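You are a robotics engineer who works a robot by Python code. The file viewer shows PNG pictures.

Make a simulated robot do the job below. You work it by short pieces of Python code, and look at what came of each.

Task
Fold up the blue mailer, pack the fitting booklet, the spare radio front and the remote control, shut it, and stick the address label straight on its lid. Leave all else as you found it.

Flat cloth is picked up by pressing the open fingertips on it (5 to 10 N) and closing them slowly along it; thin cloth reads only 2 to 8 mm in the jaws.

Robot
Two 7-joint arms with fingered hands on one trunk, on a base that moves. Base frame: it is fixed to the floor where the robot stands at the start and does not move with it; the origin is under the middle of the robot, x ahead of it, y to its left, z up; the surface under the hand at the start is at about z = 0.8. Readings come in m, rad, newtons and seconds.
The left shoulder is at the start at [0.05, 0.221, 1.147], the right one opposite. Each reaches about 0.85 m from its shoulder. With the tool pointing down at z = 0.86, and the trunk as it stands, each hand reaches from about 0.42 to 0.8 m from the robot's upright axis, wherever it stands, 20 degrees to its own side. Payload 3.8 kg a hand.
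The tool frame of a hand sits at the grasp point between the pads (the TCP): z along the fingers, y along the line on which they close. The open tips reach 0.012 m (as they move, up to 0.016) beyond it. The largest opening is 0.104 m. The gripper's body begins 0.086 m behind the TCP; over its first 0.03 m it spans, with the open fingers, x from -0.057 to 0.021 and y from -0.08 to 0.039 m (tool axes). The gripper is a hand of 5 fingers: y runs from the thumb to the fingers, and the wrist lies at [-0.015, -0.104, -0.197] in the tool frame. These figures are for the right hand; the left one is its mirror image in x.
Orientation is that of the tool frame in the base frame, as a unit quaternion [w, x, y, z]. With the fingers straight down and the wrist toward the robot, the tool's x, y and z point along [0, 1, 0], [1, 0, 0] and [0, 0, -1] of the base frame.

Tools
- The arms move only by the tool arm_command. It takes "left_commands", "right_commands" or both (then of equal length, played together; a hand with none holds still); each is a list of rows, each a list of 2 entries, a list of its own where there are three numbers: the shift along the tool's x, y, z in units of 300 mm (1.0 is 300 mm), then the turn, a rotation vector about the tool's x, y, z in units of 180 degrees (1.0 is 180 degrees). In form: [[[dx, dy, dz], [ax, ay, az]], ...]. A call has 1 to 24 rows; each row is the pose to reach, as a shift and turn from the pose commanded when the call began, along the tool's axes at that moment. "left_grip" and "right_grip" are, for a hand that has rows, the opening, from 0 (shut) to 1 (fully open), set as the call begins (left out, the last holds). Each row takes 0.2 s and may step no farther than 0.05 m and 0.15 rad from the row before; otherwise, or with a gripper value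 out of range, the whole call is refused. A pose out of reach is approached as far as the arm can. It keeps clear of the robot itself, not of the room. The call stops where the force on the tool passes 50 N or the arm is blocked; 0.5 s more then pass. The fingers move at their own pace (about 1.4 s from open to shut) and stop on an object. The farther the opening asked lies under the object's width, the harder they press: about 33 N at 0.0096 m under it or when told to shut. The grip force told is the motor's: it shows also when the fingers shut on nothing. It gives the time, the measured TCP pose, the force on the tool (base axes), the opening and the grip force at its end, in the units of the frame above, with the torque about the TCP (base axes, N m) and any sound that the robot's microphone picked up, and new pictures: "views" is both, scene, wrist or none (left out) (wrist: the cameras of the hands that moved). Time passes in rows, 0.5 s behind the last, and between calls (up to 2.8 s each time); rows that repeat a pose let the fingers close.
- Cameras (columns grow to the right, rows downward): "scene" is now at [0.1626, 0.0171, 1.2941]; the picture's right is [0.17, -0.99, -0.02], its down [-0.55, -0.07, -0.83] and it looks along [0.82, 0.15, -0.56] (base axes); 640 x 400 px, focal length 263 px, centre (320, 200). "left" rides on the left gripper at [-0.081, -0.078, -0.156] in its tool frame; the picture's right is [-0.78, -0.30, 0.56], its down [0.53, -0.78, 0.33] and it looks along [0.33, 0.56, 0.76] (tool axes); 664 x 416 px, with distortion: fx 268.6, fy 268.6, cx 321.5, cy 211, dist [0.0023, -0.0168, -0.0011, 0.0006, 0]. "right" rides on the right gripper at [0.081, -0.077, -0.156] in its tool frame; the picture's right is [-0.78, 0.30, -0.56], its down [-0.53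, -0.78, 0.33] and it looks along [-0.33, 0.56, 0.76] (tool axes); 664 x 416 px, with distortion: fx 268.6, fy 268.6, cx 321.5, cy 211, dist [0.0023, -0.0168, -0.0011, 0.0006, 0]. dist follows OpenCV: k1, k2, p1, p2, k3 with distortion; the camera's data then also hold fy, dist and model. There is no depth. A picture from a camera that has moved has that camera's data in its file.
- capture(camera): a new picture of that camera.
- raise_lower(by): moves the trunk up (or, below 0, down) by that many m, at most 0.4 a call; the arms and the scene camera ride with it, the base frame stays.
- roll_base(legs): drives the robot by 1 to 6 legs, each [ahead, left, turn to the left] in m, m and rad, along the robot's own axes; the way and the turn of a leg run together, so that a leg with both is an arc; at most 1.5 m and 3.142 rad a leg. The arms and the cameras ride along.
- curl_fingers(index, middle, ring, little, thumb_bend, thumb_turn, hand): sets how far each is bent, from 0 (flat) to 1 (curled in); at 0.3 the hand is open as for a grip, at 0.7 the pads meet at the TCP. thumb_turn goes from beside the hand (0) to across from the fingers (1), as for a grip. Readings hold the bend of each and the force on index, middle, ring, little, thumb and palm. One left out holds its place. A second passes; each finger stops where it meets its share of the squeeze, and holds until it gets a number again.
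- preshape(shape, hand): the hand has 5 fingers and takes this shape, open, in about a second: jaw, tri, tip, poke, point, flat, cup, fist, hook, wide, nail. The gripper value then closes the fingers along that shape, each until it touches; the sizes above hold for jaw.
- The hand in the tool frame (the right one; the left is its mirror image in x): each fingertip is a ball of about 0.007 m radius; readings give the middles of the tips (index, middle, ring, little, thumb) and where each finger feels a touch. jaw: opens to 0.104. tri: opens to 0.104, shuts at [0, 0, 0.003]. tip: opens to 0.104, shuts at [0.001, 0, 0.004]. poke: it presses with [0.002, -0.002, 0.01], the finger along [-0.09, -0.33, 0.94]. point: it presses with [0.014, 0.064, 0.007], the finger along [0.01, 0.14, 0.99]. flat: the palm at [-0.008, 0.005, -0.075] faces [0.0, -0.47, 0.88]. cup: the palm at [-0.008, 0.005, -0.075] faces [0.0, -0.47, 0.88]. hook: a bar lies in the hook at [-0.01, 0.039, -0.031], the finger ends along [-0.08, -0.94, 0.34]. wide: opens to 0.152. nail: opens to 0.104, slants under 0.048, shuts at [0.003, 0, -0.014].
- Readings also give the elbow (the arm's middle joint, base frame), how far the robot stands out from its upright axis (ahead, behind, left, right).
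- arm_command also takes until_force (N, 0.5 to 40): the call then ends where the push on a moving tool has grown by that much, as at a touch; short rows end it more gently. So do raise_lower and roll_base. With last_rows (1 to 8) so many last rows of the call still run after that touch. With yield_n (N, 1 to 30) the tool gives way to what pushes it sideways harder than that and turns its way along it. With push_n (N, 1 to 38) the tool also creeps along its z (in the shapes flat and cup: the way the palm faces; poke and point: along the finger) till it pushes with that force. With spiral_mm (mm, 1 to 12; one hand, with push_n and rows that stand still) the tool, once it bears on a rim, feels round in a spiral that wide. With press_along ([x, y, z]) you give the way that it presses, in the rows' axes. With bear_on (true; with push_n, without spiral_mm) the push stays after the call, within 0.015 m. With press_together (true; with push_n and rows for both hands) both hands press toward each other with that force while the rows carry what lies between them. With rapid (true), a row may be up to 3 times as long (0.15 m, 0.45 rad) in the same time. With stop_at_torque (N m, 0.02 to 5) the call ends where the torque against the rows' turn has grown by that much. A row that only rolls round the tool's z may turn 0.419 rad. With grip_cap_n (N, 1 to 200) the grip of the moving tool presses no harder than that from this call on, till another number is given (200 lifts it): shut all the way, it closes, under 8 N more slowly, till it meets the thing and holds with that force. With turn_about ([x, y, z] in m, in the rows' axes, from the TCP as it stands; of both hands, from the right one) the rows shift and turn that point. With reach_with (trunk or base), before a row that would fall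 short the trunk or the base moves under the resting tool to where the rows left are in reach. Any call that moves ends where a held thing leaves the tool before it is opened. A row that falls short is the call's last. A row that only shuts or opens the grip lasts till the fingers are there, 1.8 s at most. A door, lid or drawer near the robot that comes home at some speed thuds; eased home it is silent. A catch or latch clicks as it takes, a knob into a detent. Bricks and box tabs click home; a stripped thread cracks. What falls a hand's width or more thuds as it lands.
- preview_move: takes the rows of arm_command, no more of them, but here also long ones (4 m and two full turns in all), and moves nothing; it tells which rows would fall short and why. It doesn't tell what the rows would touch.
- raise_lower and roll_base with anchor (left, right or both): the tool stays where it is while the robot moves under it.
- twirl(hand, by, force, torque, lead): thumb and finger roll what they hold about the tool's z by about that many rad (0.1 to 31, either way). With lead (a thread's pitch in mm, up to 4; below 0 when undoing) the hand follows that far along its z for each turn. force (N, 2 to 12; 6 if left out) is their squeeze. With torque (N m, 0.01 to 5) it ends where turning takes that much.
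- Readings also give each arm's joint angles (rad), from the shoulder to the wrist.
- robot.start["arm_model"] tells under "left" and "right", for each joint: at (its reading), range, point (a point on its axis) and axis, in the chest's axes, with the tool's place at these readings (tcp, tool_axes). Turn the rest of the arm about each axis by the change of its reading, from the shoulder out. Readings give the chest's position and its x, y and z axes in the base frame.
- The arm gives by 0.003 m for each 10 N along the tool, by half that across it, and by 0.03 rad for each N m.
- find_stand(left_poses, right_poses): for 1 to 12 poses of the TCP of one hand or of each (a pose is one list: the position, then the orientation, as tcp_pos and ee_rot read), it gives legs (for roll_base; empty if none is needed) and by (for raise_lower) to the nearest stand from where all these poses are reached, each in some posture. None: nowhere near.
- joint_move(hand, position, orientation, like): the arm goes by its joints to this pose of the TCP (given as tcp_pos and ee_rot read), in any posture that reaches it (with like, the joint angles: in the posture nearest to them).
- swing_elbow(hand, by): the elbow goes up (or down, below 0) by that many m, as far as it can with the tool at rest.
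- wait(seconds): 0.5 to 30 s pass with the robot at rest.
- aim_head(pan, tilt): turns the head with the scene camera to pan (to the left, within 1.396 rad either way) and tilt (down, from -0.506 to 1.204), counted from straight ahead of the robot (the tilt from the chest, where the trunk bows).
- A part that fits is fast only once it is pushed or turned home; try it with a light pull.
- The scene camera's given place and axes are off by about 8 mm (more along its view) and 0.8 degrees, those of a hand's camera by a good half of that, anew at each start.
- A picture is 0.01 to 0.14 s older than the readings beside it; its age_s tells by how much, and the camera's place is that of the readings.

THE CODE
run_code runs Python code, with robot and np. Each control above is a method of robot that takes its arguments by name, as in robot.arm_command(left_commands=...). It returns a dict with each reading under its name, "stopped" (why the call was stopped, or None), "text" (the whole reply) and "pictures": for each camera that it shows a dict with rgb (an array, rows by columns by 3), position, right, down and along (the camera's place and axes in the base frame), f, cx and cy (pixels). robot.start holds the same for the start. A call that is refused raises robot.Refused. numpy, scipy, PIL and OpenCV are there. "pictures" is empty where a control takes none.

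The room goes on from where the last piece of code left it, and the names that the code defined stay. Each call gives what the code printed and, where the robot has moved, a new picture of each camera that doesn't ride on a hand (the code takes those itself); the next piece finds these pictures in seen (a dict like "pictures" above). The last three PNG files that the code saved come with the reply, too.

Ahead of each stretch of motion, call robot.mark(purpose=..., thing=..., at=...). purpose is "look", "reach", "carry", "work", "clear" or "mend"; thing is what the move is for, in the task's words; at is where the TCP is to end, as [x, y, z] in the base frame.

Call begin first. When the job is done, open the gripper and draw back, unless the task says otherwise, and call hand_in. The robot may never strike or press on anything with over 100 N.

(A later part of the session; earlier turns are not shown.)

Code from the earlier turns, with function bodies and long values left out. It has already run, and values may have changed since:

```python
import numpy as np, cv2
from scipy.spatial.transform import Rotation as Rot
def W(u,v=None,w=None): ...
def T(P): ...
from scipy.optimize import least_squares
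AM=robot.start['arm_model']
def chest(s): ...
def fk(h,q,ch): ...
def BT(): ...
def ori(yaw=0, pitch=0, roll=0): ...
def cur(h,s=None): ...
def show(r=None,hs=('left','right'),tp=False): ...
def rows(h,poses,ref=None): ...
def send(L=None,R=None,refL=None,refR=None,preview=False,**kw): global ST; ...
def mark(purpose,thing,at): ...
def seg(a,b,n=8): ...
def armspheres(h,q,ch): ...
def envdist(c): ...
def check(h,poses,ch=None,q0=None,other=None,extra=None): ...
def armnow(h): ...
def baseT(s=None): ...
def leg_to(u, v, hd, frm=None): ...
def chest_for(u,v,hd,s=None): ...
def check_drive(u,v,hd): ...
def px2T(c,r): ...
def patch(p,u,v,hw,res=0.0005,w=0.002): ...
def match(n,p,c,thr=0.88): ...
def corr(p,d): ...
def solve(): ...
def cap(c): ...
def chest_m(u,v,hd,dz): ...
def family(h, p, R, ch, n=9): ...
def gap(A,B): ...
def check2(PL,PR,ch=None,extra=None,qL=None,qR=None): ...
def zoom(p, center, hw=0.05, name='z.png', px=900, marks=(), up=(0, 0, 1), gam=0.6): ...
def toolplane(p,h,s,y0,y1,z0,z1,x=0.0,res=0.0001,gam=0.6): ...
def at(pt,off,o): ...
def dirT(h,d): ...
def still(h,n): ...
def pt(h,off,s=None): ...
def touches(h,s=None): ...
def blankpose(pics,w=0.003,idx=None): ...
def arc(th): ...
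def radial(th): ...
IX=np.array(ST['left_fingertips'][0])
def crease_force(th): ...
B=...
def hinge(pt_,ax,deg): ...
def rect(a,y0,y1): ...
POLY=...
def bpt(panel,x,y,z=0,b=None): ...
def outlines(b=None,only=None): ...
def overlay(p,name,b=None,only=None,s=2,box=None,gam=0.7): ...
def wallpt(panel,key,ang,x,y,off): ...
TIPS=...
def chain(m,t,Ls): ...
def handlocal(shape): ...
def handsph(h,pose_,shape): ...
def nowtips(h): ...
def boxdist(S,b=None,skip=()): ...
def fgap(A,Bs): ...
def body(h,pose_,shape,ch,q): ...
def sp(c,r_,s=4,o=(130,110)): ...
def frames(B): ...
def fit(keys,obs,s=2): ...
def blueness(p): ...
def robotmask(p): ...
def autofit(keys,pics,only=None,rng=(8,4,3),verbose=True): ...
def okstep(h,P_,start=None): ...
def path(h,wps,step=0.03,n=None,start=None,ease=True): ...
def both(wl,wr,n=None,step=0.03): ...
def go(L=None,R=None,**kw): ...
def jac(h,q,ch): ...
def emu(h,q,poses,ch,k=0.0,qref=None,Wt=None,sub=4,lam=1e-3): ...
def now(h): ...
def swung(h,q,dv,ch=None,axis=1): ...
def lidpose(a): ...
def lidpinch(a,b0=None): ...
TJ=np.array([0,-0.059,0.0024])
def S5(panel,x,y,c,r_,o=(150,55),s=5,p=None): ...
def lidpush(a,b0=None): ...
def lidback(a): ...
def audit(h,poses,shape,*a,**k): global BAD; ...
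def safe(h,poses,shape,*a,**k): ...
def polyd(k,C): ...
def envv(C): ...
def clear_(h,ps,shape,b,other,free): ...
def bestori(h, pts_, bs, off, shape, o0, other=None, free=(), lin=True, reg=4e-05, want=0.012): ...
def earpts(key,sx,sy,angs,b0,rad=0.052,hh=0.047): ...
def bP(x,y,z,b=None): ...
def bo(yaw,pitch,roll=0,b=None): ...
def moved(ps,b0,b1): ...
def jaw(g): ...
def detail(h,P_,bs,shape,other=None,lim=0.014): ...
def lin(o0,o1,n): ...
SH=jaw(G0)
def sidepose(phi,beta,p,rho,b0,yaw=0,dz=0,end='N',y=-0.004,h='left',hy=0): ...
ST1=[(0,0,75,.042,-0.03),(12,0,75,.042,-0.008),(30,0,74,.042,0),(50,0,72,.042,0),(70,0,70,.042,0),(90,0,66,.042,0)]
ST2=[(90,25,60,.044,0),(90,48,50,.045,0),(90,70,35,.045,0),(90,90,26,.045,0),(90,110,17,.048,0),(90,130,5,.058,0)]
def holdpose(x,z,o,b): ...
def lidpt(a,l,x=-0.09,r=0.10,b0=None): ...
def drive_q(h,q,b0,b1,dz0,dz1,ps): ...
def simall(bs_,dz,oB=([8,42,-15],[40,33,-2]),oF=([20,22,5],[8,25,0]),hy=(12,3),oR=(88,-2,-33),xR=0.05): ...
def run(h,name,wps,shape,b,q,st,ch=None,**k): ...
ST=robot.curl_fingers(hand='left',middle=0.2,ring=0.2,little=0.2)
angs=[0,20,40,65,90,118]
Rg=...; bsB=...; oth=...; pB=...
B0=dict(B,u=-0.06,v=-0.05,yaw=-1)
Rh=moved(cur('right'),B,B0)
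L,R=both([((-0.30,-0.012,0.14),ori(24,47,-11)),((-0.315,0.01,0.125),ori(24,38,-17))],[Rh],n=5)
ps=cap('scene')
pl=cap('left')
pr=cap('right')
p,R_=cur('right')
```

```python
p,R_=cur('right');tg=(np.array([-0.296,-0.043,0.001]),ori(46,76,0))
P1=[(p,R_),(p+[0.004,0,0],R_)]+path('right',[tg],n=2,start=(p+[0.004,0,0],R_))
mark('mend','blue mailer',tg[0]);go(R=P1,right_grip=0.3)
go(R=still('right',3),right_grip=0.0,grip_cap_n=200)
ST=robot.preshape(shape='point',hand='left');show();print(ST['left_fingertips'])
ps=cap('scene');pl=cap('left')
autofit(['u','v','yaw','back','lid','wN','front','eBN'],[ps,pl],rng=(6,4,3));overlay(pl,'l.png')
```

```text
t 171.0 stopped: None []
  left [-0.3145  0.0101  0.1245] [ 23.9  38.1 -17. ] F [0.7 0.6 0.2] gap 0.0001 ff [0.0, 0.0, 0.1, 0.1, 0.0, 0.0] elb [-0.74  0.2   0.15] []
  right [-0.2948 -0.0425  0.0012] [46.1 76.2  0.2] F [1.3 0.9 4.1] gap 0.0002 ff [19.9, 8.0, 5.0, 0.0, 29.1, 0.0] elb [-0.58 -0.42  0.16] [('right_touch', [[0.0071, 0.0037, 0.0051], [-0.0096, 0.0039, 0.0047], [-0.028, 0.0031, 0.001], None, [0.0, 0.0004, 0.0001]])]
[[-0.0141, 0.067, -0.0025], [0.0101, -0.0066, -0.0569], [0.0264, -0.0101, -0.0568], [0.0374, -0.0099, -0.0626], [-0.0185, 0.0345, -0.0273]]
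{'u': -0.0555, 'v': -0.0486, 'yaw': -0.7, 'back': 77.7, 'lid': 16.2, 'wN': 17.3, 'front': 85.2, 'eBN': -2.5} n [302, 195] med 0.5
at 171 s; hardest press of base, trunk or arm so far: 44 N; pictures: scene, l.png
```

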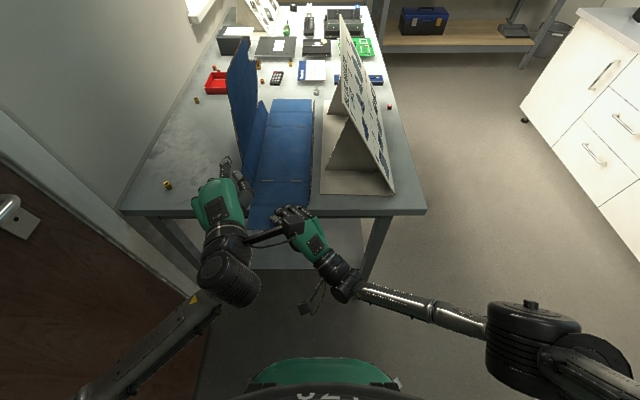

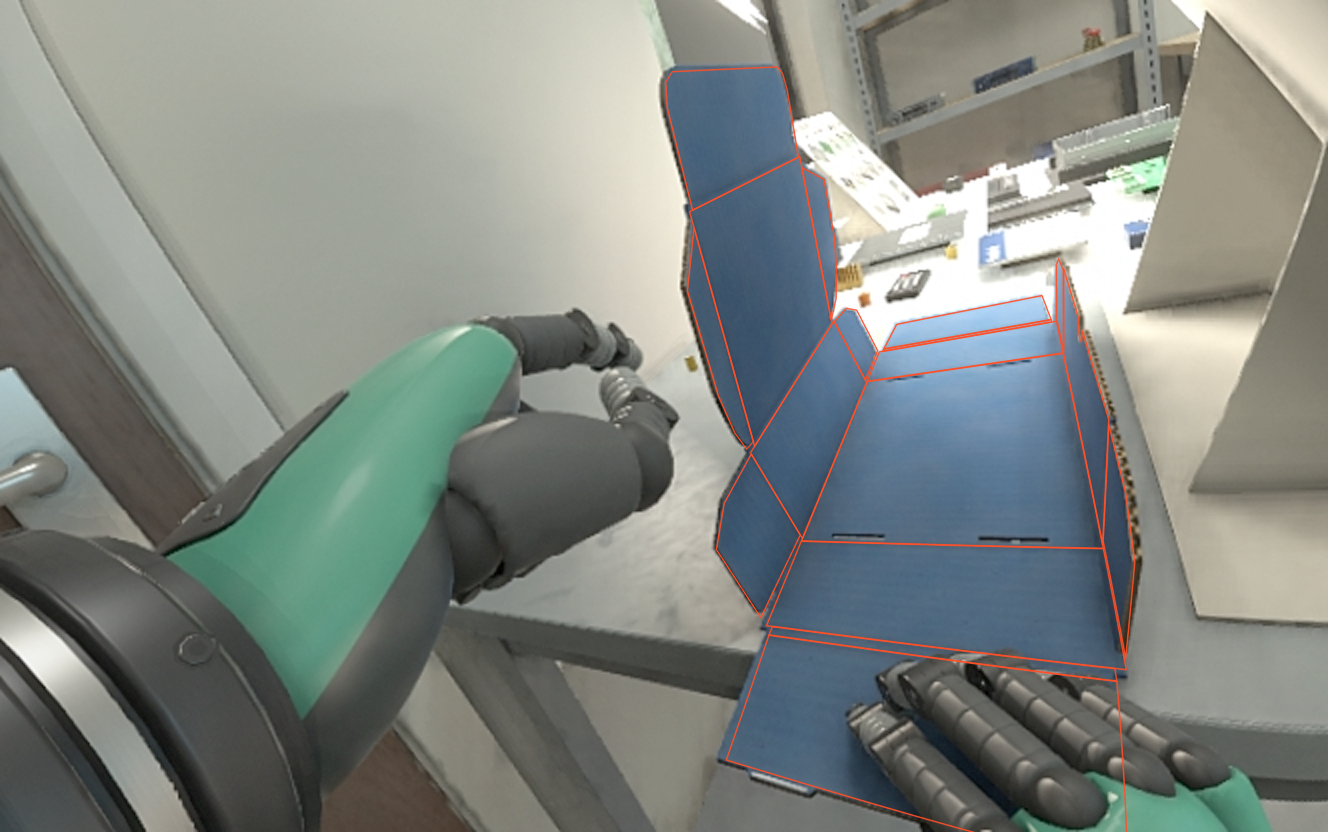

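```python
IX=np.array([-0.014,0.066,-0.002]);oth=now('right')
angs=[0,20,40,65,90,110,126]
b0=dict(B,back=82)
pB,bsB=earpts('eBN',-1,1,angs,b0,rad=0.052,hh=0.044)
os_=lin([25,18,-26],[43,18,-14],7)
PB=[at(p,IX,o) for p,o in zip(pB,os_)];detail('left',PB,bsB,'point',oth,lim=0.012)
pre=(PB[0][0]+[0,0.012,0],PB[0][1])
P1=path('left',[(PB[0][0]+[-0.028,0.012,0.022],ori(25,24,-24)),pre],n=5)
P2=path('left',PB,n=9,start=pre);P2+=[P2[-1]]*2
end=(PB[3][0]+[-0.004,-0.012,0.022],ori(36,20,-12))
P3=path('left',[PB[4],end],n=4,start=PB[-1])
safe('left',P1+P2+P3,'point',other=oth,skip=('eBN',))
mark('reach','blue mailer ear',pre[0]);go(L=P1);show(hs=('left',))
mark('work','blue mailer ear',end[0]);go(L=P2+P3);show()
ps=cap('scene');pl=cap('left');B['eBN']=80
autofit(['u','v','yaw','back','lid','front','eBN'],[ps,pl],rng=(10,6,4,3));overlay(pl,'l.png');overlay(ps,'s.png',box=(190,80,350,250),s=5)
```

```text
0 {'eBN': (-0.001, 'f0tip')}
1 {'eBN': (-0.001, 'f0tip')}
2 {'eBN': (-0.0, 'f0tip'), 'other': (0.017, 'thenar', 'f0')}
3 {'eBN': (0.0, 'f0tip'), 'other': (0.021, 'thenar', 'f0')}
4 {'eBN': (0.001, 'f0tip'), 'other': (0.026, 'thenar', 'f2')}
5 {'eBN': (0.001, 'f0tip')}
6 {'eBN': (0.001, 'f0tip')}
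left err 0.000 {'other': (0.016, 'thenar', 'f0', 8)} min|j6| 0.97 limit j4 0.23 q [ 0.26  0.23 -0.74  1.87 -0.65 -1.49  1.44]
t 172.5 stopped: None []
  left [-0.2784  0.0321  0.0177] [ 25.1  18.1 -26.1] F [ 0.1 -0.   0.1] gap 0.0001 ff [0.1, 0.0, 0.0, 0.1, 0.0, 0.0] elb [-0.72  0.23  0.17] []
t 176.0 stopped: None []
  left [-0.2581 -0.0526  0.0459] [ 35.9  20.1 -12. ] F [-0.5  0.2 -0.4] gap 0.0001 ff [0.0, 0.1, 0.0, 0.1, 0.0, 0.1] elb [-0.64  0.13  0.14] []
  right [-0.2949 -0.0424  0.0016] [46.1 76.4  0.1] F [ 0.6 -0.2  3.6] gap 0.0002 ff [19.9, 8.6, 4.6, 0.1, 29.3, 0.0] elb [-0.59 -0.42  0.15] [('right_touch', [[0.0059, 0.004, 0.0053], [-0.0122, 0.0031, 0.0034], [-0.0277, 0.002, 0.0018], None, [0.0002, 0.0004, 0.001]])]
{'u': -0.0542, 'v': -0.0504, 'yaw': -1.3, 'back': 75.2, 'lid': 17.4, 'front': 84.9, 'eBN': 78.0} n [284, 202] med 0.48
at 176 s; hardest press of base, trunk or arm so far: 44 N; pictures: scene, l.png, s.png
```

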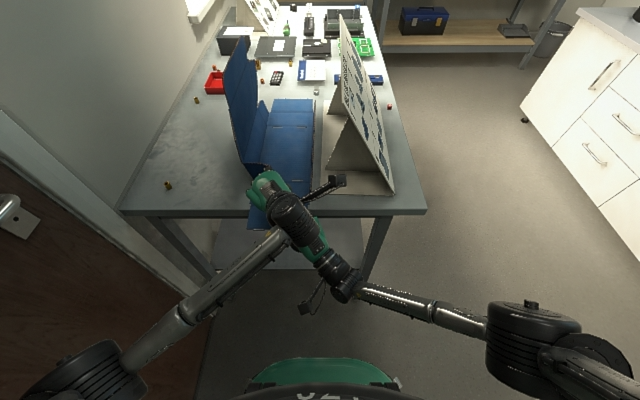

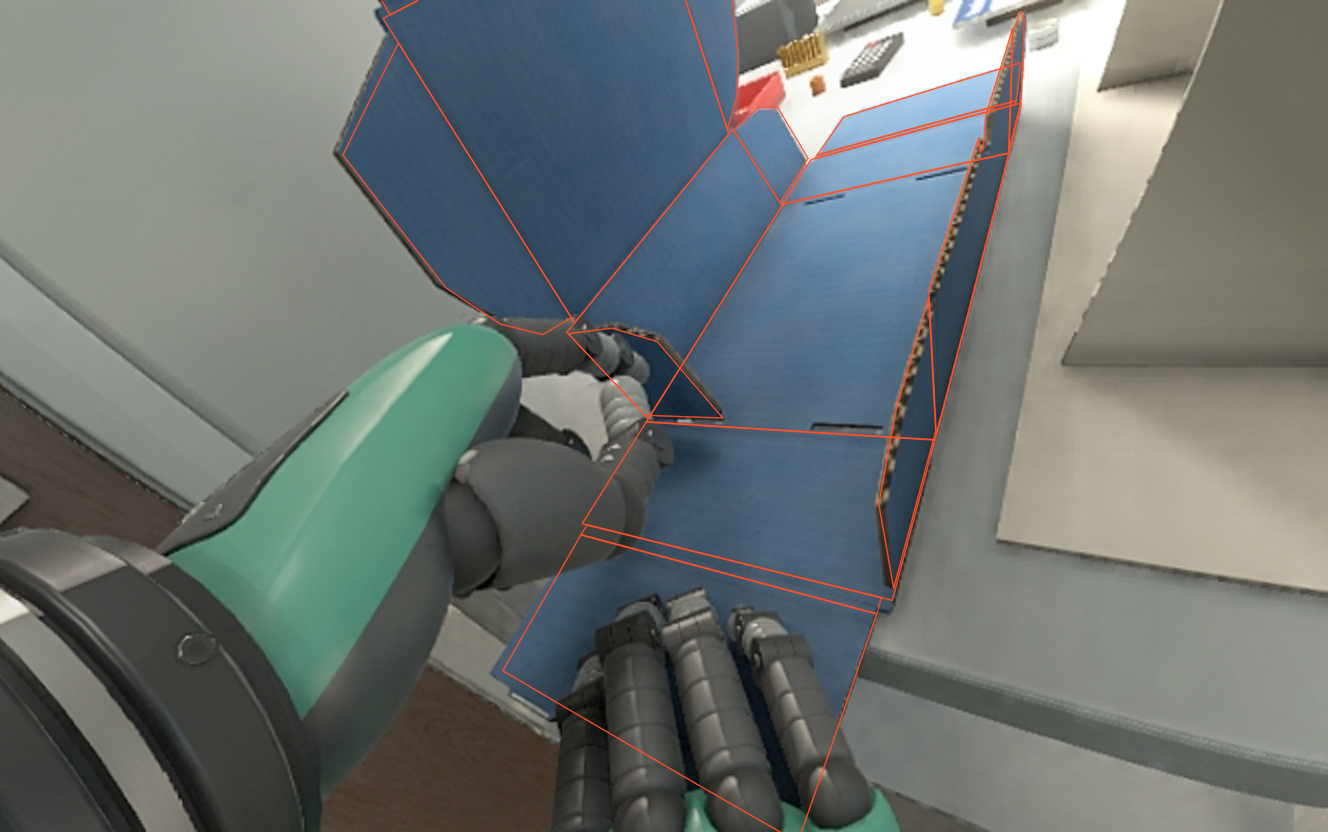

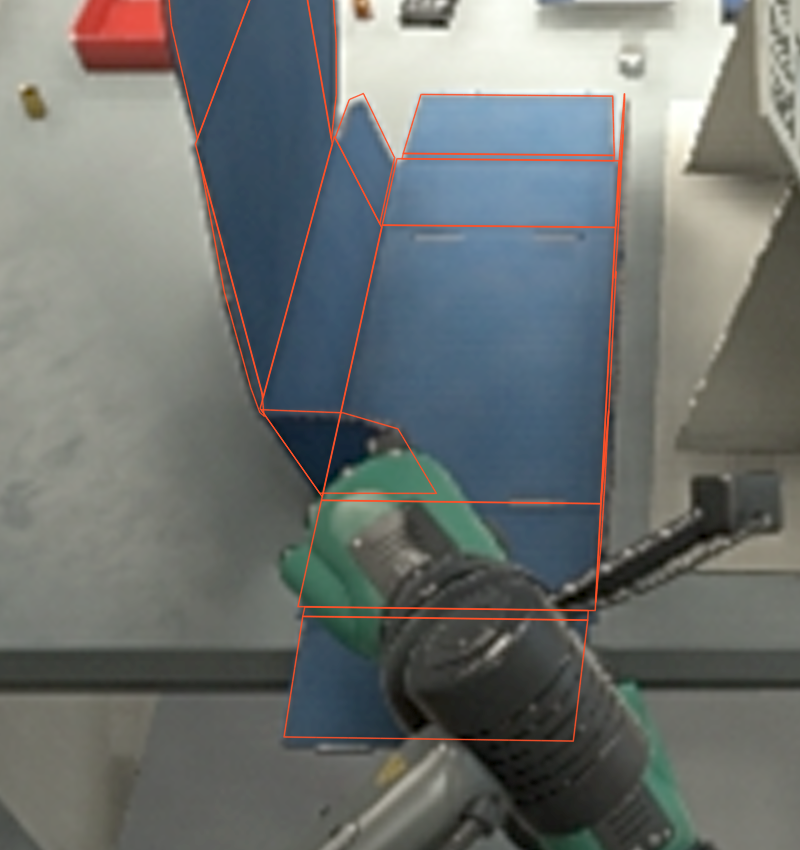

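```python
oth=now('right')
angs=[0,20,40,65,90,110,126]
b0=dict(B,front=87)
pF,bsF=earpts('eFN',-1,-1,angs,b0,rad=0.052,hh=0.044)
PF=[at(p,TJ,o) for p,o in zip(pF,lin([16,22,5],[8,25,0],7))];detail('left',PF,bsF,'jaw',oth,lim=0.012)
up=(PF[0][0]+[0,-0.008,0.05],PF[0][1]);pre=(PF[0][0]+[0,-0.013,0],PF[0][1])
p0,R0=cur('left')
P1=path('left',[(p0+[0.02,-0.025,0.05],ori(27,21,-4)),up],n=5)
P2=path('left',[(pre[0]+[0,0,0.02],pre[1]),pre],n=3,start=up)
P3=path('left',PF,n=9,start=pre);P3+=[P3[-1]]*2
end=(PF[3][0]+[-0.008,0.008,0.03],ori(10,27,0))
P4=path('left',[PF[4],end],n=4,start=PF[-1])
S,q=safe('left',P1,'point',other=oth);safe('left',[up]+P2+P3+P4,'jaw',q0=q,other=oth,skip=('eFN',))
mark('reach','blue mailer ear',pre[0]);go(L=P1);ST=robot.preshape(shape='jaw',hand='left');show(hs=('left',));print(ST['left_fingertips'])
pl=cap('left');ps=cap('scene');autofit(['u','v','yaw','back','lid','front','eBN','wN'],[ps,pl],rng=(6,4,3));overlay(pl,'l.png')
```

```text
0 {'eFN': (-0.001, 'thumbtip')}
1 {'eFN': (-0.001, 'thumbtip')}
2 {'eFN': (-0.001, 'thumbtip')}
3 {'eFN': (-0.0, 'thumbtip')}
4 {'eFN': (-0.0, 'thumbtip')}
5 {'eFN': (-0.001, 'thumbtip')}
6 {'eFN': (-0.001, 'thumbtip')}
left err 0.000 {'card': (0.04, 'cam', 4)} min|j6| 1.49 limit j6 0.41 q [ 0.7   0.1  -0.88  1.58 -0.4  -1.49  1.04]
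left err 0.000 {'front': (0.01, 'f0tip', 3), 'card': (0.034, 'cam', 4)} min|j6| 1.02 limit j2 0.50 q [ 0.6   0.36 -0.81  1.72 -0.33 -1.21  1.08]
t 178.4 stopped: None []
  left [-0.1716 -0.1261  0.1216] [16.2 21.9  5. ] F [-0.5  0.1  0.1] gap 0.0931 ff [0.1, 0.0, 0.1, 0.1, 0.0, 0.0] elb [-0.53  0.08  0.19] []
[[-0.0061, 0.0584, 0.0031], [0.0111, 0.0517, 0.0051], [0.0278, 0.0553, 0.002], [0.0439, 0.0473, -0.0139], [-0.0009, -0.0565, 0.0017]]
{'u': -0.0562, 'v': -0.0497, 'yaw': -1.3, 'back': 76.7, 'lid': 15.7, 'front': 82.3, 'eBN': 33.5, 'wN': 18.9} n [147, 139] med 0.46
at 179 s; hardest press of base, trunk or arm so far: 44 N; pictures: scene, l.png
```

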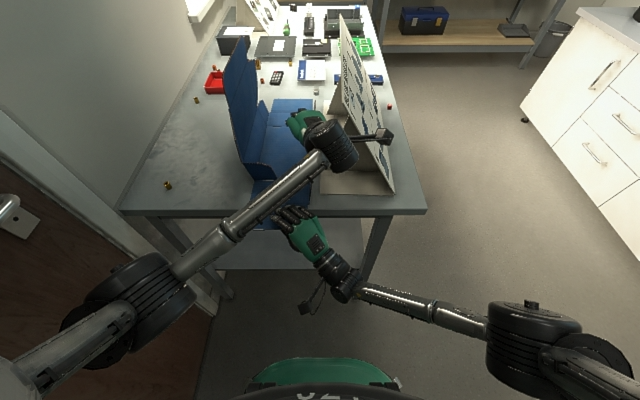

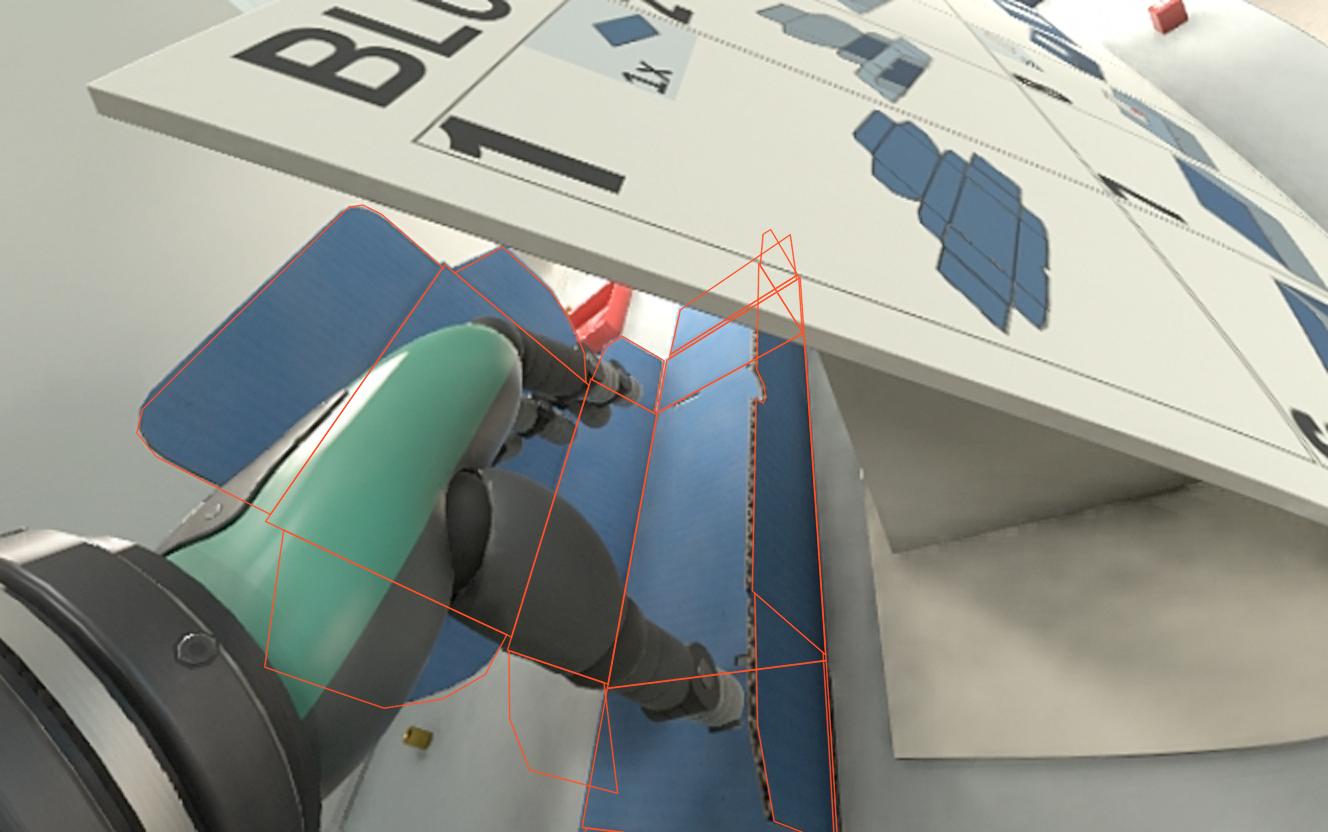

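```python
B.update(eBN=78,front=84.5,back=76)
P2=path('left',[(pre[0]+[0,-0.002,0.02],pre[1]),(pre[0]+[0,-0.002,0],pre[1])],n=3)
safe('left',P2+P3+P4,'jaw',other=oth,skip=('eFN',))
mark('work','blue mailer ear',end[0]);go(L=P2+P3+P4,left_grip=1.0);show()
ps=cap('scene');pl=cap('left');B['eFN']=78
autofit(['u','v','yaw','back','lid','front','eFN'],[ps,pl],rng=(8,5,3));overlay(pl,'l.png');overlay(ps,'s.png',box=(190,80,350,250),s=5)
```

```text
left err 0.000 {'front': (0.009, 'f0tip', 2), 'card': (0.034, 'cam', 3)} min|j6| 1.03 limit j2 0.50 q [ 0.6   0.37 -0.82  1.72 -0.32 -1.21  1.09]
t 182.8 stopped: None []
  left [-0.1537 -0.0641  0.1021] [ 9.9 26.9  0.3] F [ 0.3 -0.4 -0.5] gap 0.1016 ff [0.0, 0.0, 0.0, 0.1, 0.0, 0.0] elb [-0.57  0.15  0.18] []
  right [-0.2944 -0.0423  0.0015] [46.2 76.4  0.3] F [0.8 0.  2.2] gap 0.0002 ff [20.8, 8.1, 3.8, 0.0, 29.3, 0.1] elb [-0.58 -0.42  0.16] [('right_touch', [[0.0067, 0.0026, 0.0043], [-0.011, 0.003, 0.004], [-0.0281, 0.0018, 0.0021], None, [0.0001, 0.0008, 0.0013]])]
{'u': -0.054, 'v': -0.0429, 'yaw': 0.6, 'back': 77.5, 'lid': 14.3, 'front': 85.4, 'eFN': 83.6} n [193, 180] med 0.43
at 183 s; hardest press of base, trunk or arm so far: 44 N; pictures: scene, l.png, s.png
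```

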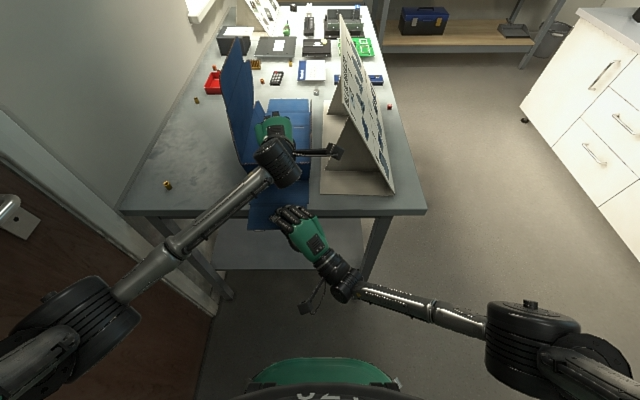

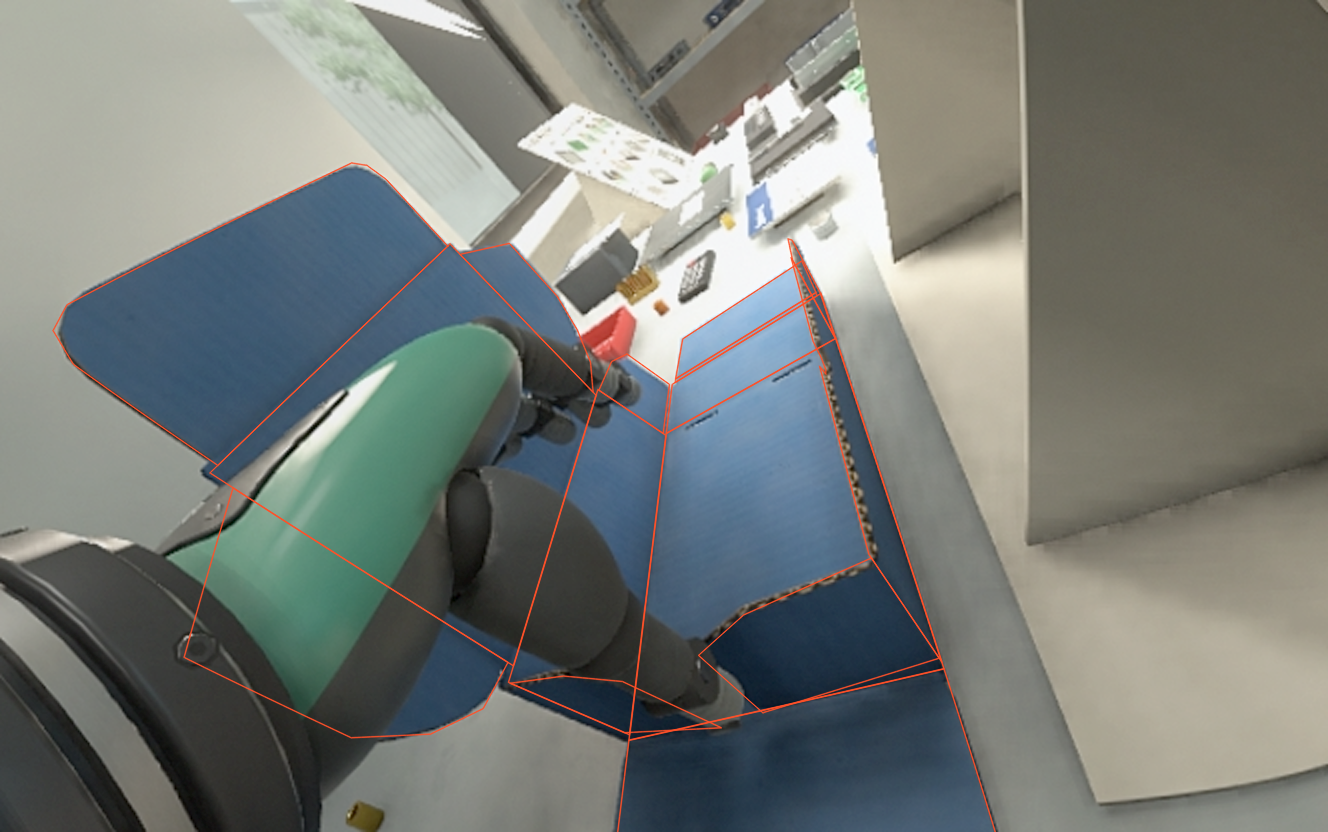

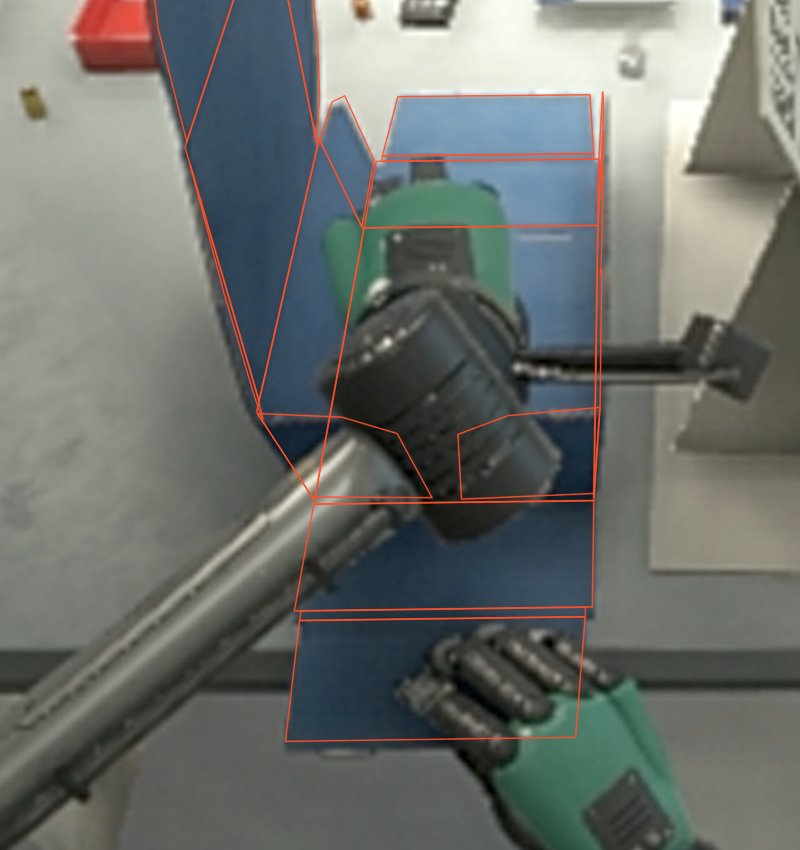

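```python
B1=dict(B,u=-0.15,v=0.0,yaw=1)
Rh=moved(cur('right'),B,B1)
print('wing',[((bpt('wN',*xy)-bP(0,0,0))@frames(B)['base'][:3,:3]).round(3).tolist() for xy in POLY['wN']])
p0,R0=cur('left')
L1,R1=both([(p0+[-0.07,0.02,0.012],ori(12,36,0)),(p0+[-0.2,0.075,0.0],ori(14,55,0))],[Rh],n=8)
bs1=[dict(B,u=B['u']+(r[0][0]-cur('right')[0][0]),v=B['v']+(r[0][1]-cur('right')[0][1])) for r in R1]
S,qL=audit('left',L1,'jaw',bs=bs1,other={i:handsph('right',r,'sh0') for i,r in enumerate(R1)})
S,qR=audit('right',R1,'sh0',bs=bs1,skip=('s2N','s1N','sN'))
def plan2(B1,stL,stR,qL,qR,xR=0.04,oR=(88,-3,-33)):
    Rp=holdpose(xR,0.045,oR,B1)
    SP=[sidepose(a,b_,p,r,B1,dz=dz_,yaw=np.interp(b_,[0,130],[12,3])) for a,b_,p,r,dz_ in ST1+ST2];s0=SP[0][0]
    wr=[(stR[0]+[-0.042,-0.035,0.0],stR[1]),(stR[0]+[-0.04,-0.115,0.05],ori(55,58,-8)),(Rp[0]+[-0.16,-0.025,0.065],ori(74,22,-28)),(Rp[0]+[-0.035,0,0.05],Rp[1]),Rp]
    R2=path('right',wr,start=stR,step=0.036)
    wl=[(stL[0]+[-0.03,0.01,0],ori(15,58,0)),(s0[0]+[-0.05,0.035,0.11],ori(16,66,0)),(s0[0]+[-0.05,0.008,0.008],s0[1]),s0]
    L2=[stL]*4+path('left',wl,start=stL,n=len(R2)-4)
    print(len(R2),len(L2))
    S,qR2=audit('right',R2,jaw(0.4),bs=B1,q0=qR)
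    S2,qL2=audit('left',L2,SH,bs=B1,q0=qL,other={i:handsph('right',r,jaw(0.4)) for i,r in enumerate(R2)})
    return L2,R2,SP,S,qL2,qR2
L2,R2,SP,So,qL2,qR2=plan2(B1,L1[-1],R1[-1],qL,qR)
audit('left',path('left',[s[0] for s in SP[1:]],start=SP[0][0]),SH,bs=B1,q0=qL2,other=So,skip=('sN','s1N','s2N','eFN','eBN'));print(T(fk('right',qR2,chest(ST))[2][3]))
```

```text
wing [[-0.107, 0.09, 0.07], [-0.133, 0.08, 0.081], [-0.152, 0.073, 0.103], [-0.165, 0.068, 0.131], [-0.165, 0.066, 0.184], [-0.107, 0.086, 0.203]]
left err 0.000 {'wN': (0.009, 'f3tip', 5), 'wall': (0.033, 'elbow', 7), 'other': (0.004, 'thumb', 'f0', 7)} min|j6| 1.23 limit j4 0.30 q [ 0.03  0.81 -1.01  2.21 -1.28 -1.38  1.68]
right err 0.000 {'table': (0.012, 'f2tip', 0)} min|j6| 1.03 limit j7 0.07 q [ 0.4   0.25 -1.46  1.21 -2.27 -1.03  2.72]
17 17
right err 0.104 {'card': (-0.01, 'wrist', 14)} min|j6| 0.09 limit j3 0.00 q [ 1.81 -0.18 -2.57  0.95  0.72  0.21  0.87]
left err 0.000 {'s2N': (0.002, 'f0', 16), 'wall': (0.024, 'elbow', 5), 'other': (0.011, 'cam', 'mcp', 3)} min|j6| 1.38 limit j6 0.27 q [ 0.07  0.37 -1.21  1.16 -1.83 -1.67  2.35]
left err 0.000 {'handle': (0.033, 'elbow', 18), 'other': (0.026, 'f0', 'mcp', 17)} min|j6| 1.14 limit j6 0.35 q [ 0.5   0.63 -0.76  1.92  0.18 -1.29  0.93]
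[-0.4376496  -0.30617983  0.43108375]
at 183 s; hardest press of base, trunk or arm so far: 44 N; pictures: none, as the robot has not moved
```

```python
B1=dict(B,u=-0.108,v=0.018,yaw=1)
Rh=moved(cur('right'),B,B1)
def thumboff(g,h='right'): t=jaw(g)[4].copy();t[0]*=(1 if h=='right' else -1);return t
gR=0.36
def prefold(b0,al,r=0.048,y=-0.012,o=None,end='N'):
    s=-1 if end=='N' else 1
    b=dict(b0,**{'s1'+end:al/2,'s2'+end:al/2})
    return at(bpt('s2'+end,s*(0.194+r),y,-0.009,b),thumboff(gR),o),b
als=[0,20,45,70,95,112,126]
for oL,yL,oR1 in (((0,8,0),0.012,(42,84,0)),((-8,8,-5),0.012,(42,84,0)),((-12,10,-8),0.015,(40,86,0))):
    Lp=at(bP(-0.139,yL,0.0085,B1),TJ,bo(*oL,b=B1));SL=handsph('left',Lp,'jaw')
    PP=[prefold(B1,a,y=np.interp(a,[0,60],[0,-0.015]),o=o) for a,o in zip(als,lin([46,76,0],oR1,7))]
    print(oL,{k:v for k,v in boxdist(SL,PP[-1][1]).items() if v[0]<0.015})
    detail('right',[p[0] for p in PP],[p[1] for p in PP],jaw(gR),SL,lim=0.01)
p0,R0=cur('left')
L1,R1=both([(Lp[0]+[0.01,-0.02,0.06],ori(0,18,-3)),(Lp[0]+[0,0,0.02],Lp[1])],[Rh],n=6)
bs1=[dict(B,u=B['u']+(r[0][0]-cur('right')[0][0]),v=B['v']+(r[0][1]-cur('right')[0][1])) for r in R1]
S,qL=audit('left',L1+[Lp],'jaw',bs=bs1+[B1]);print(T(fk('left',qL,chest(ST))[2][3]))
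```

```text
(0, 8, 0) {'eBN': (0.001, 'thenar'), 'sN': (-0.001, 'thumbtip'), 's2N': (-0.015, 'thenar'), 'wN': (0.001, 'cuff')}
0 {'s2N': (-0.001, 'thumbtip')}
1 {'s2N': (-0.001, 'thumbtip')}
2 {'s2N': (-0.001, 'thumbtip')}
3 {'s2N': (-0.001, 'thumbtip'), 'other': (0.023, 'f2', 'cam')}
4 {'s2N': (-0.001, 'thumbtip'), 'other': (0.008, 'f2', 'cam')}
5 {'s2N': (-0.001, 'thumbtip'), 'other': (0.005, 'f2', 'cam')}
6 {'s2N': (-0.001, 'thumbtip'), 'other': (0.009, 'f2', 'cam')}
(-8, 8, -5) {'base': (0.014, 'f1tip'), 'lid': (0.014, 'palm'), 'eBN': (-0.001, 'thenar'), 'sN': (-0.001, 'thumbtip'), 's2N': (-0.015, 'thenar'), 'wN': (-0.017, 'cuff')}
0 {'s2N': (-0.001, 'thumbtip')}
1 {'s2N': (-0.001, 'thumbtip')}
2 {'s2N': (-0.001, 'thumbtip')}
3 {'s2N': (-0.001, 'thumbtip'), 'other': (0.023, 'f2', 'cam')}
4 {'s2N': (-0.001, 'thumbtip'), 'other': (0.01, 'f2', 'cam')}
5 {'s2N': (-0.001, 'thumbtip'), 'other': (0.011, 'f2', 'cam')}
6 {'s2N': (-0.001, 'thumbtip'), 'other': (0.016, 'f0tip', 'thenar')}
(-12, 10, -8) {'lid': (0.007, 'palm'), 'eBN': (0.001, 'thenar'), 'sN': (-0.001, 'thumbtip'), 's2N': (-0.015, 'thenar'), 'wN': (-0.029, 'cuff')}
0 {'s2N': (-0.001, 'thumbtip')}
1 {'s2N': (-0.001, 'thumbtip')}
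2 {'s2N': (-0.001, 'thumbtip')}
3 {'s2N': (-0.001, 'thumbtip'), 'other': (0.027, 'f2', 'cam')}
4 {'s2N': (-0.001, 'thumbtip'), 'other': (0.015, 'f0', 'cam')}
5 {'s2N': (-0.001, 'thumbtip'), 'other': (0.012, 'f0', 'cam')}
6 {'s2N': (-0.001, 'thumbtip'), 'other': (0.015, 'f0', 'cam')}
left err 0.000 {'lid': (0.002, 'palm', 4), 'eBN': (0.001, 'thenar', 6), 'wN': (-0.03, 'cuff', 5), 'wall': (0.038, 'elbow', 5), 'handle': (0.012, 'elbow', 5), 'table': (0.002, 'thumbtip', 6), 'sN': (-0.001, 'thumbtip', 6)} min|j6| 0.77 limit j4 0.67 q [ 0.54  0.75 -0.74  1.68  0.56 -0.77  0.59]
[-0.60117582  0.25169303  0.21738316]
at 183 s; hardest press of base, trunk or arm so far: 44 N; pictures: none, as the robot has not moved
```

```python
TR=np.array([0,-0.059,0.0024])
def holdS(b,xT,yaw,roll,pitch,bk=71.5):
    R_=bo(yaw,pitch,roll,b);bb=dict(b,back=bk)
    F=frames(bb)
    def gap_(y):
        ps=at(bP(xT,y,0.0085,b),TR,R_);tp=ps[0]+np.array(TIPS['jaw'])[:4]@R_.T
        d=[]
        for t in tp:
            l=(t-F['back'][:3,3])@F['back'][:3,:3]
            if l[1]>0.1435: l=(t-F['lid'][:3,3])@F['lid'][:3,:3]
            d.append(l[2]-0.0085)
        return min(d),ps,tp
    from scipy.optimize import brentq
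    y=brentq(lambda y:gap_(y)[0],-0.07,0.06);g=gap_(y);return g[1],y,g[2]
def fam(h,ps,ch=None,n=9):
    ch=ch or chest(ST);lo,hi=np.array(AM[h]['range']).T;out=[]
    for j3 in np.linspace(-1.7,0.1,n):
      for w0 in ((0,-1.2,0.3),(-2.0,0.8,1.9),(-2.2,-1,2.6)):
        q=np.array([0.7,0.2,j3,1.2,*w0])
        def f(q):
            a,B_,_,_=fk(h,q,ch);return np.r_[(a-W(ps[0]))*10,Rot.from_matrix(B_@(BT()@ps[1]).T).as_rotvec()*2,0.1*(q[2]-j3)]
        r=least_squares(f,q,bounds=(lo+0.03,hi-0.03),xtol=1e-4,ftol=1e-5,max_nfev=40)
        if np.linalg.norm(r.fun[:6])<0.02 and not any(np.abs(r.x-o).max()<0.1 for o in out): out.append(r.x)
    return out
def cardgap(h,q,ch=None): return min((round(float(envdist(c)['card']-r_),3),n) for c,r_,n in armspheres(h,q,ch or chest(ST)))
B1=dict(B,u=-0.165,v=0.01,yaw=0)
SP=[sidepose(a,b_,p,r,B1,dz=dz_,yaw=np.interp(b_,[0,130],[12,3])) for a,b_,p,r,dz_ in ST1+ST2]
for xT,yaw,roll,pitch in ((0.055,88,-28,27),(0.06,80,-20,25),(0.06,85,-35,22),(0.07,75,-25,30)):
    ps,y,tp=holdS(B1,xT,yaw,roll,pitch);So=handsph('right',ps,'jaw')
    print((xT,yaw,roll,pitch),'thumb y %.3f'%y,'tips z',tp[:,2].round(3),'L',min(fgap(handsph('left',p,SH),So) for p,b in SP),'inner',min(boxdist(So,b).get('s2N',(1,)) for p,b in SP),{k:v for k,v in boxdist(So,B1).items() if v[0]<0.015})
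    for q in fam('right',ps,n=4): print('    ',q.round(2),T(fk('right',q,chest(ST))[2][3]).round(2),cardgap('right',q))
```

```text
(0.055, 88, -28, 27) thumb y -0.023 tips z [0.054 0.061 0.073 0.094] L (0.025, 'f0', 'palm') inner (0.014, 'cam') {'base': (-0.002, 'thumbtip'), 'front': (0.01, 'thenar'), 'back': (-0.006, 'f0tip'), 'lid': (-0.001, 'f2tip')}
(0.06, 80, -20, 25) thumb y -0.026 tips z [0.054 0.059 0.069 0.089] L (0.036, 'mcp', 'cam') inner (-0.005, 'cam') {'base': (-0.002, 'thumbtip'), 'front': (0.011, 'thenar'), 'back': (-0.006, 'f0tip'), 'lid': (0.001, 'f0')}
(0.06, 85, -35, 22) thumb y -0.032 tips z [0.042 0.051 0.064 0.087] L (0.016, 'f0', 'palm') inner (0.002, 'cam') {'base': (-0.002, 'thumbtip'), 'front': (-0.005, 'cam'), 'back': (-0.004, 'f0tip'), 'lid': (0.005, 'f2tip'), 'eFN': (0.002, 'cam')}
(0.07, 75, -25, 30) thumb y -0.021 tips z [0.06  0.067 0.078 0.098] L (0.035, 'mcp', 'cam') inner (-0.012, 'cam') {'base': (-0.002, 'thumbtip'), 'front': (-0.004, 'cam'), 'back': (-0.006, 'f0tip'), 'lid': (-0.002, 'f0tip'), 'eFN': (0.013, 'cam'), 'wF': (0.008, 'f2tip')}
at 183 s; hardest press of base, trunk or arm so far: 44 N; pictures: none, as the robot has not moved
```

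```python
b_=baseT()
for uu,dz in ((-0.15,0.0),(-0.15,-0.04),(-0.165,0.0)):
    B1=dict(B,u=uu,v=0.01,yaw=0);ch=chest_m(*b_,dz)
    ps,y,tp=holdS(B1,0.055,88,-27,27);print(uu,dz,ps[0].round(3))
    for q in fam('right',ps,ch,n=4): print('    ',q.round(2),T(fk('right',q,ch)[2][3]).round(2),cardgap('right',q,ch))
B1=dict(B,u=-0.15,v=0.01,yaw=0)
for yw in (12,-10):
    s0=sidepose(0,0,72,0.042,B1,dz=-0.028,yaw=yw)[0];print(yw,'wrist',(s0[0]+s0[1]@[0.015,-0.104,-0.197]).round(3))
    send(L=[(np.array([-0.36,0.03,0.12]),ori(10,55,0)),(s0[0]+[-0.045,0.02,0.08],ori(yw,66,0)),(s0[0]+[-0.045,0,0],s0[1]),s0],preview=True)
```

```text
-0.15 0.0 [-0.106  0.039  0.036]
-0.15 -0.04 [-0.106  0.039  0.036]
     [ 1.52 -0.06 -1.7   0.64  2.74 -0.59 -1.93] [-0.42 -0.33  0.24] (0.014, 'fore')
     [ 1.52 -0.06 -1.7   0.64 -0.4   0.59  1.21] [-0.42 -0.33  0.24] (0.014, 'fore')
     [ 1.31 -0.09 -1.1   0.64  1.95 -0.73 -1.71] [-0.43 -0.32  0.2 ] (0.023, 'fore')
     [ 1.31 -0.09 -1.1   0.64 -1.19  0.73  1.43] [-0.43 -0.32  0.2 ] (0.023, 'fore')
     [ 1.15 -0.24 -0.5   0.64  1.31 -0.92 -1.7 ] [-0.45 -0.29  0.17] (0.038, 'fore')
     [ 1.16 -0.24 -0.5   0.64 -1.84  0.92  1.45] [-0.45 -0.29  0.17] (0.038, 'fore')
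     [ 1.11 -0.37 -0.13  0.64  0.95 -1.03 -1.76] [-0.46 -0.26  0.17] (0.046, 'fore')
     [ 1.11 -0.37 -0.12  0.64 -2.19  1.03  1.38] [-0.46 -0.26  0.17] (0.046, 'fore')
-0.165 0.0 [-0.121  0.039  0.036]
     [ 1.41 -0.11 -1.7   0.54  2.8  -0.61 -2.05] [-0.43 -0.31  0.26] (0.025, 'fore')
     [ 1.41 -0.11 -1.7   0.53 -0.34  0.61  1.09] [-0.43 -0.31  0.26] (0.025, 'fore')
     [ 1.23 -0.14 -1.1   0.54  2.02 -0.72 -1.86] [-0.45 -0.31  0.23] (0.033, 'fore')
     [ 1.23 -0.14 -1.1   0.54 -1.12  0.72  1.28] [-0.45 -0.31  0.23] (0.033, 'fore')
     [ 1.1  -0.26 -0.5   0.54  1.37 -0.87 -1.83] [-0.46 -0.28  0.21] (0.041, 'fore')
     [ 1.1  -0.26 -0.5   0.54 -1.77  0.87  1.31] [-0.46 -0.28  0.21] (0.041, 'fore')
     [ 1.07 -0.37 -0.11  0.53  1.   -0.97 -1.88] [-0.47 -0.26  0.21] (0.046, 'fore')
     [ 1.07 -0.37 -0.11  0.53 -2.14  0.97  1.26] [-0.47 -0.26  0.21] (0.046, 'fore')
12 wrist [-0.616 -0.031 -0.103]
left hand would fall short: row 2, 3, 4 (row 2: the arm would meet the robot's body; short by 0.041 m and 0.052 rad; no clear posture reaches the last pose from here; it does with the base -0.1 m ahead and 0.0 to the left; it does with the tool turned by [-0.157, 0.052, -0.506] rad about the base axes; with reach_with the robot looks for a place from which the rows are in reach)
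left fingertips at the last pose, as now bent (base frame): [[0.372, 0.191, 0.79], [0.377, 0.207, 0.789], [0.38, 0.223, 0.79], [0.368, 0.243, 0.792], [0.339, 0.208, 0.678]]
-10 wrist [-0.613  0.058 -0.103]
every row is in reach
left fingertips at the last pose, as now bent (base frame): [[0.367, 0.19, 0.79], [0.379, 0.203, 0.789], [0.387, 0.217, 0.79], [0.383, 0.24, 0.792], [0.343, 0.219, 0.677]]
at 183 s; hardest press of base, trunk or arm so far: 44 N; pictures: scene
```

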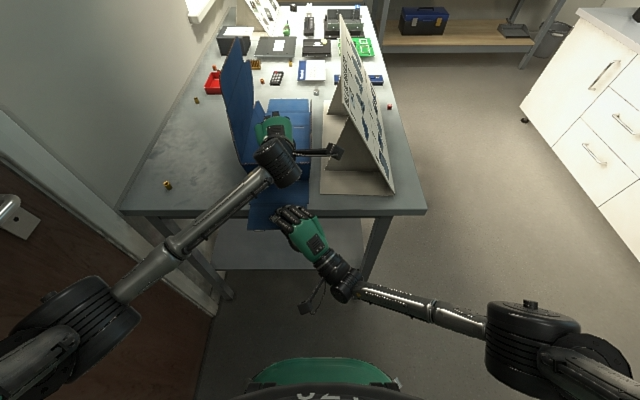

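```python
def sim3(bs_,dz,B1,hS=(0.055,88,-27,27),hy=(-2,8,3)):
    qL,ch=drive_q('left',ST['left_joint angles'],baseT(),bs_,0.06,dz,cur('left'));qR,_=drive_q('right',ST['right_joint angles'],baseT(),bs_,0.06,dz,cur('right'))
    print('BASE',bs_,dz,qL.round(2),qR.round(2),T(fk('left',qL,ch)[2][3]).round(2))
    Rh=moved(cur('right'),B,B1);p0,R0=cur('left')
    qR,sr=run('right','drag',[Rh],'sh0',B1,qR,cur('right'),ch,skip=tuple(POLY))
    SP=[sidepose(a,b_,p,r,B1,dz=dz_,yaw=np.interp(a+b_,[0,90,220],hy)) for a,b_,p,r,dz_ in ST1+ST2];s0=SP[0][0]
    qL,st=run('left','back',[(p0+[-0.08,0.025,0.02],ori(10,38,0)),(p0+[-0.21,0.085,0.015],ori(10,57,0))],'jaw',B,qL,cur('left'),ch)
    qL,st=run('left','under',[(s0[0]+[-0.045,0.035,0.11],ori(3,66,0)),(s0[0]+[-0.045,0.008,0.008],s0[1]),s0],SH,B1,qL,st,ch)
    wr_=s0[0]+[-0.045,0,0]+s0[1]@[0.015,-0.104,-0.197];print('   wrist from axis',np.hypot(wr_[0]-bs_[0],wr_[1]-bs_[1]).round(3))
    Rp=holdS(B1,*hS)[0]
    wr=[(sr[0]+[-0.042,-0.035,0.0],sr[1]),(sr[0]+[-0.02,-0.12,0.06],ori(56,62,-8)),(Rp[0]+[-0.17,-0.10,0.105],ori(72,42,-20)),(Rp[0]+[-0.02,-0.035,0.07],Rp[1]),(Rp[0]+[0,-0.015,0.015],Rp[1])]
    qR,sr=run('right','tohold',wr,'jaw',B1,qR,sr,ch);print('   card',cardgap('right',qR,ch))
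    So=[s for s in armspheres('right',qR,ch) if s[2] in ('upper','elbow','fore','wrist')]+handsph('right',Rp,'jaw')
    qL,st=run('left','st1',[s[0] for s in SP[1:6]],SH,B1,qL,st,ch,skip=tuple(POLY),other=So)
    qL,st=run('left','st2',[s[0] for s in SP[6:]],SH,B1,qL,st,ch,skip=tuple(POLY),other=So)
sim3((-0.71,-0.21,25),0.06,dict(B,u=-0.15,v=0.02,yaw=0))
sim3((-0.72,-0.19,20),0.03,dict(B,u=-0.15,v=0.02,yaw=0))
```

```text
BASE (-0.71, -0.21, 25) 0.06 [ 0.71  0.12 -1.01  1.57 -0.24 -1.03  0.93] [ 0.3   0.47 -1.21  1.34 -2.08 -1.14  2.57] [-0.61  0.09  0.18]
drag 5 right err 0.000 {} min|j6| 1.15 limit j7 0.46 q [ 0.21  0.25 -1.27  1.29 -2.12 -1.18  2.38]
      elbow [-0.53 -0.42  0.12]
back 9 left err 0.000 {'wN': (0.001, 'f3tip', 3)} min|j6| 0.85 limit j4 0.30 q [ 0.07  0.83 -0.98  2.22 -1.33 -0.86  1.75]
      elbow [-0.85  0.19  0.19]
under 10 left err 0.000 {'s2N': (0.003, 'f0', 9)} min|j6| 0.87 limit j7 0.21 q [ 0.19  0.52 -1.24  1.17 -2.26 -1.3   2.8 ]
      elbow [-0.79  0.13  0.14]
   wrist from axis 0.251
tohold 20 right err 0.000 {'base': (0.013, 'thumbtip', 19), 'front': (-0.004, 'thenar', 19), 'card': (-0.033, 'fore', 19), 'lid': (0.012, 'f1tip', 19), 'back': (0.012, 'f0tip', 19)} min|j6| 0.04 limit j4 0.23 q [ 1.31  0.53 -1.74  1.17 -0.01  0.17  0.84]
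      elbow [-0.31 -0.4   0.31]
   card (-0.033, 'fore')
st1 8 left err 0.000 {} min|j6| 0.74 limit j7 0.25 q [ 0.15  0.56 -0.93  1.85 -1.71 -0.74  2.06]
      elbow [-0.8   0.14  0.15]
st2 12 left err 0.000 {'other': (0.027, 'f0', 'palm', 10)} min|j6| 0.57 limit j4 0.54 q [ 0.77  0.46 -1.03  1.74  0.36 -1.12  0.69]
      elbow [-0.65  0.18  0.2 ]
BASE (-0.72, -0.19, 20) 0.03 [ 0.74  0.14 -0.96  1.67 -0.24 -1.15  0.92] [ 0.34  0.54 -1.22  1.48 -2.09 -1.05  2.56] [-0.59  0.11  0.15]
drag 5 right err 0.000 {} min|j6| 1.05 limit j7 0.48 q [ 0.23  0.33 -1.28  1.47 -2.12 -1.08  2.34]
      elbow [-0.54 -0.43  0.1 ]
back 9 left err 0.000 {'wN': (0.001, 'f3tip', 3)} min|j6| 1.00 limit j4 0.18 q [ 0.12  0.87 -1.02  2.34 -1.25 -1.01  1.64]
      elbow [-0.81  0.23  0.17]
under 10 left err 0.000 {'s2N': (0.003, 'f0', 9), 'wall': (0.035, 'elbow', 2)} min|j6| 1.02 limit j4 0.18 q [ 0.17  0.62 -1.25  1.38 -2.15 -1.29  2.63]
      elbow [-0.79  0.18  0.13]
   wrist from axis 0.234
tohold 20 right err 0.000 {'base': (0.013, 'thumbtip', 19), 'front': (-0.004, 'thenar', 19), 'card': (-0.035, 'fore', 19), 'lid': (0.012, 'f1tip', 19), 'back': (0.012, 'f0tip', 19)} min|j6| 0.02 limit j4 0.16 q [ 1.47  0.48 -1.86  1.18  0.07  0.21  0.85]
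      elbow [-0.32 -0.4   0.31]
   card (-0.035, 'fore')
st1 8 left err 0.000 {} min|j6| 0.85 limit j7 0.42 q [ 0.19  0.62 -0.96  1.99 -1.54 -0.85  1.88]
      elbow [-0.78  0.19  0.13]
st2 12 left err 0.000 {'other': (0.027, 'f0', 'palm', 10)} min|j6| 0.75 limit j4 0.42 q [ 0.75  0.49 -0.94  1.86  0.33 -1.26  0.72]
      elbow [-0.64  0.2   0.17]
at 183 s; hardest press of base, trunk or arm so far: 44 N; pictures: none, as the robot has not moved
```

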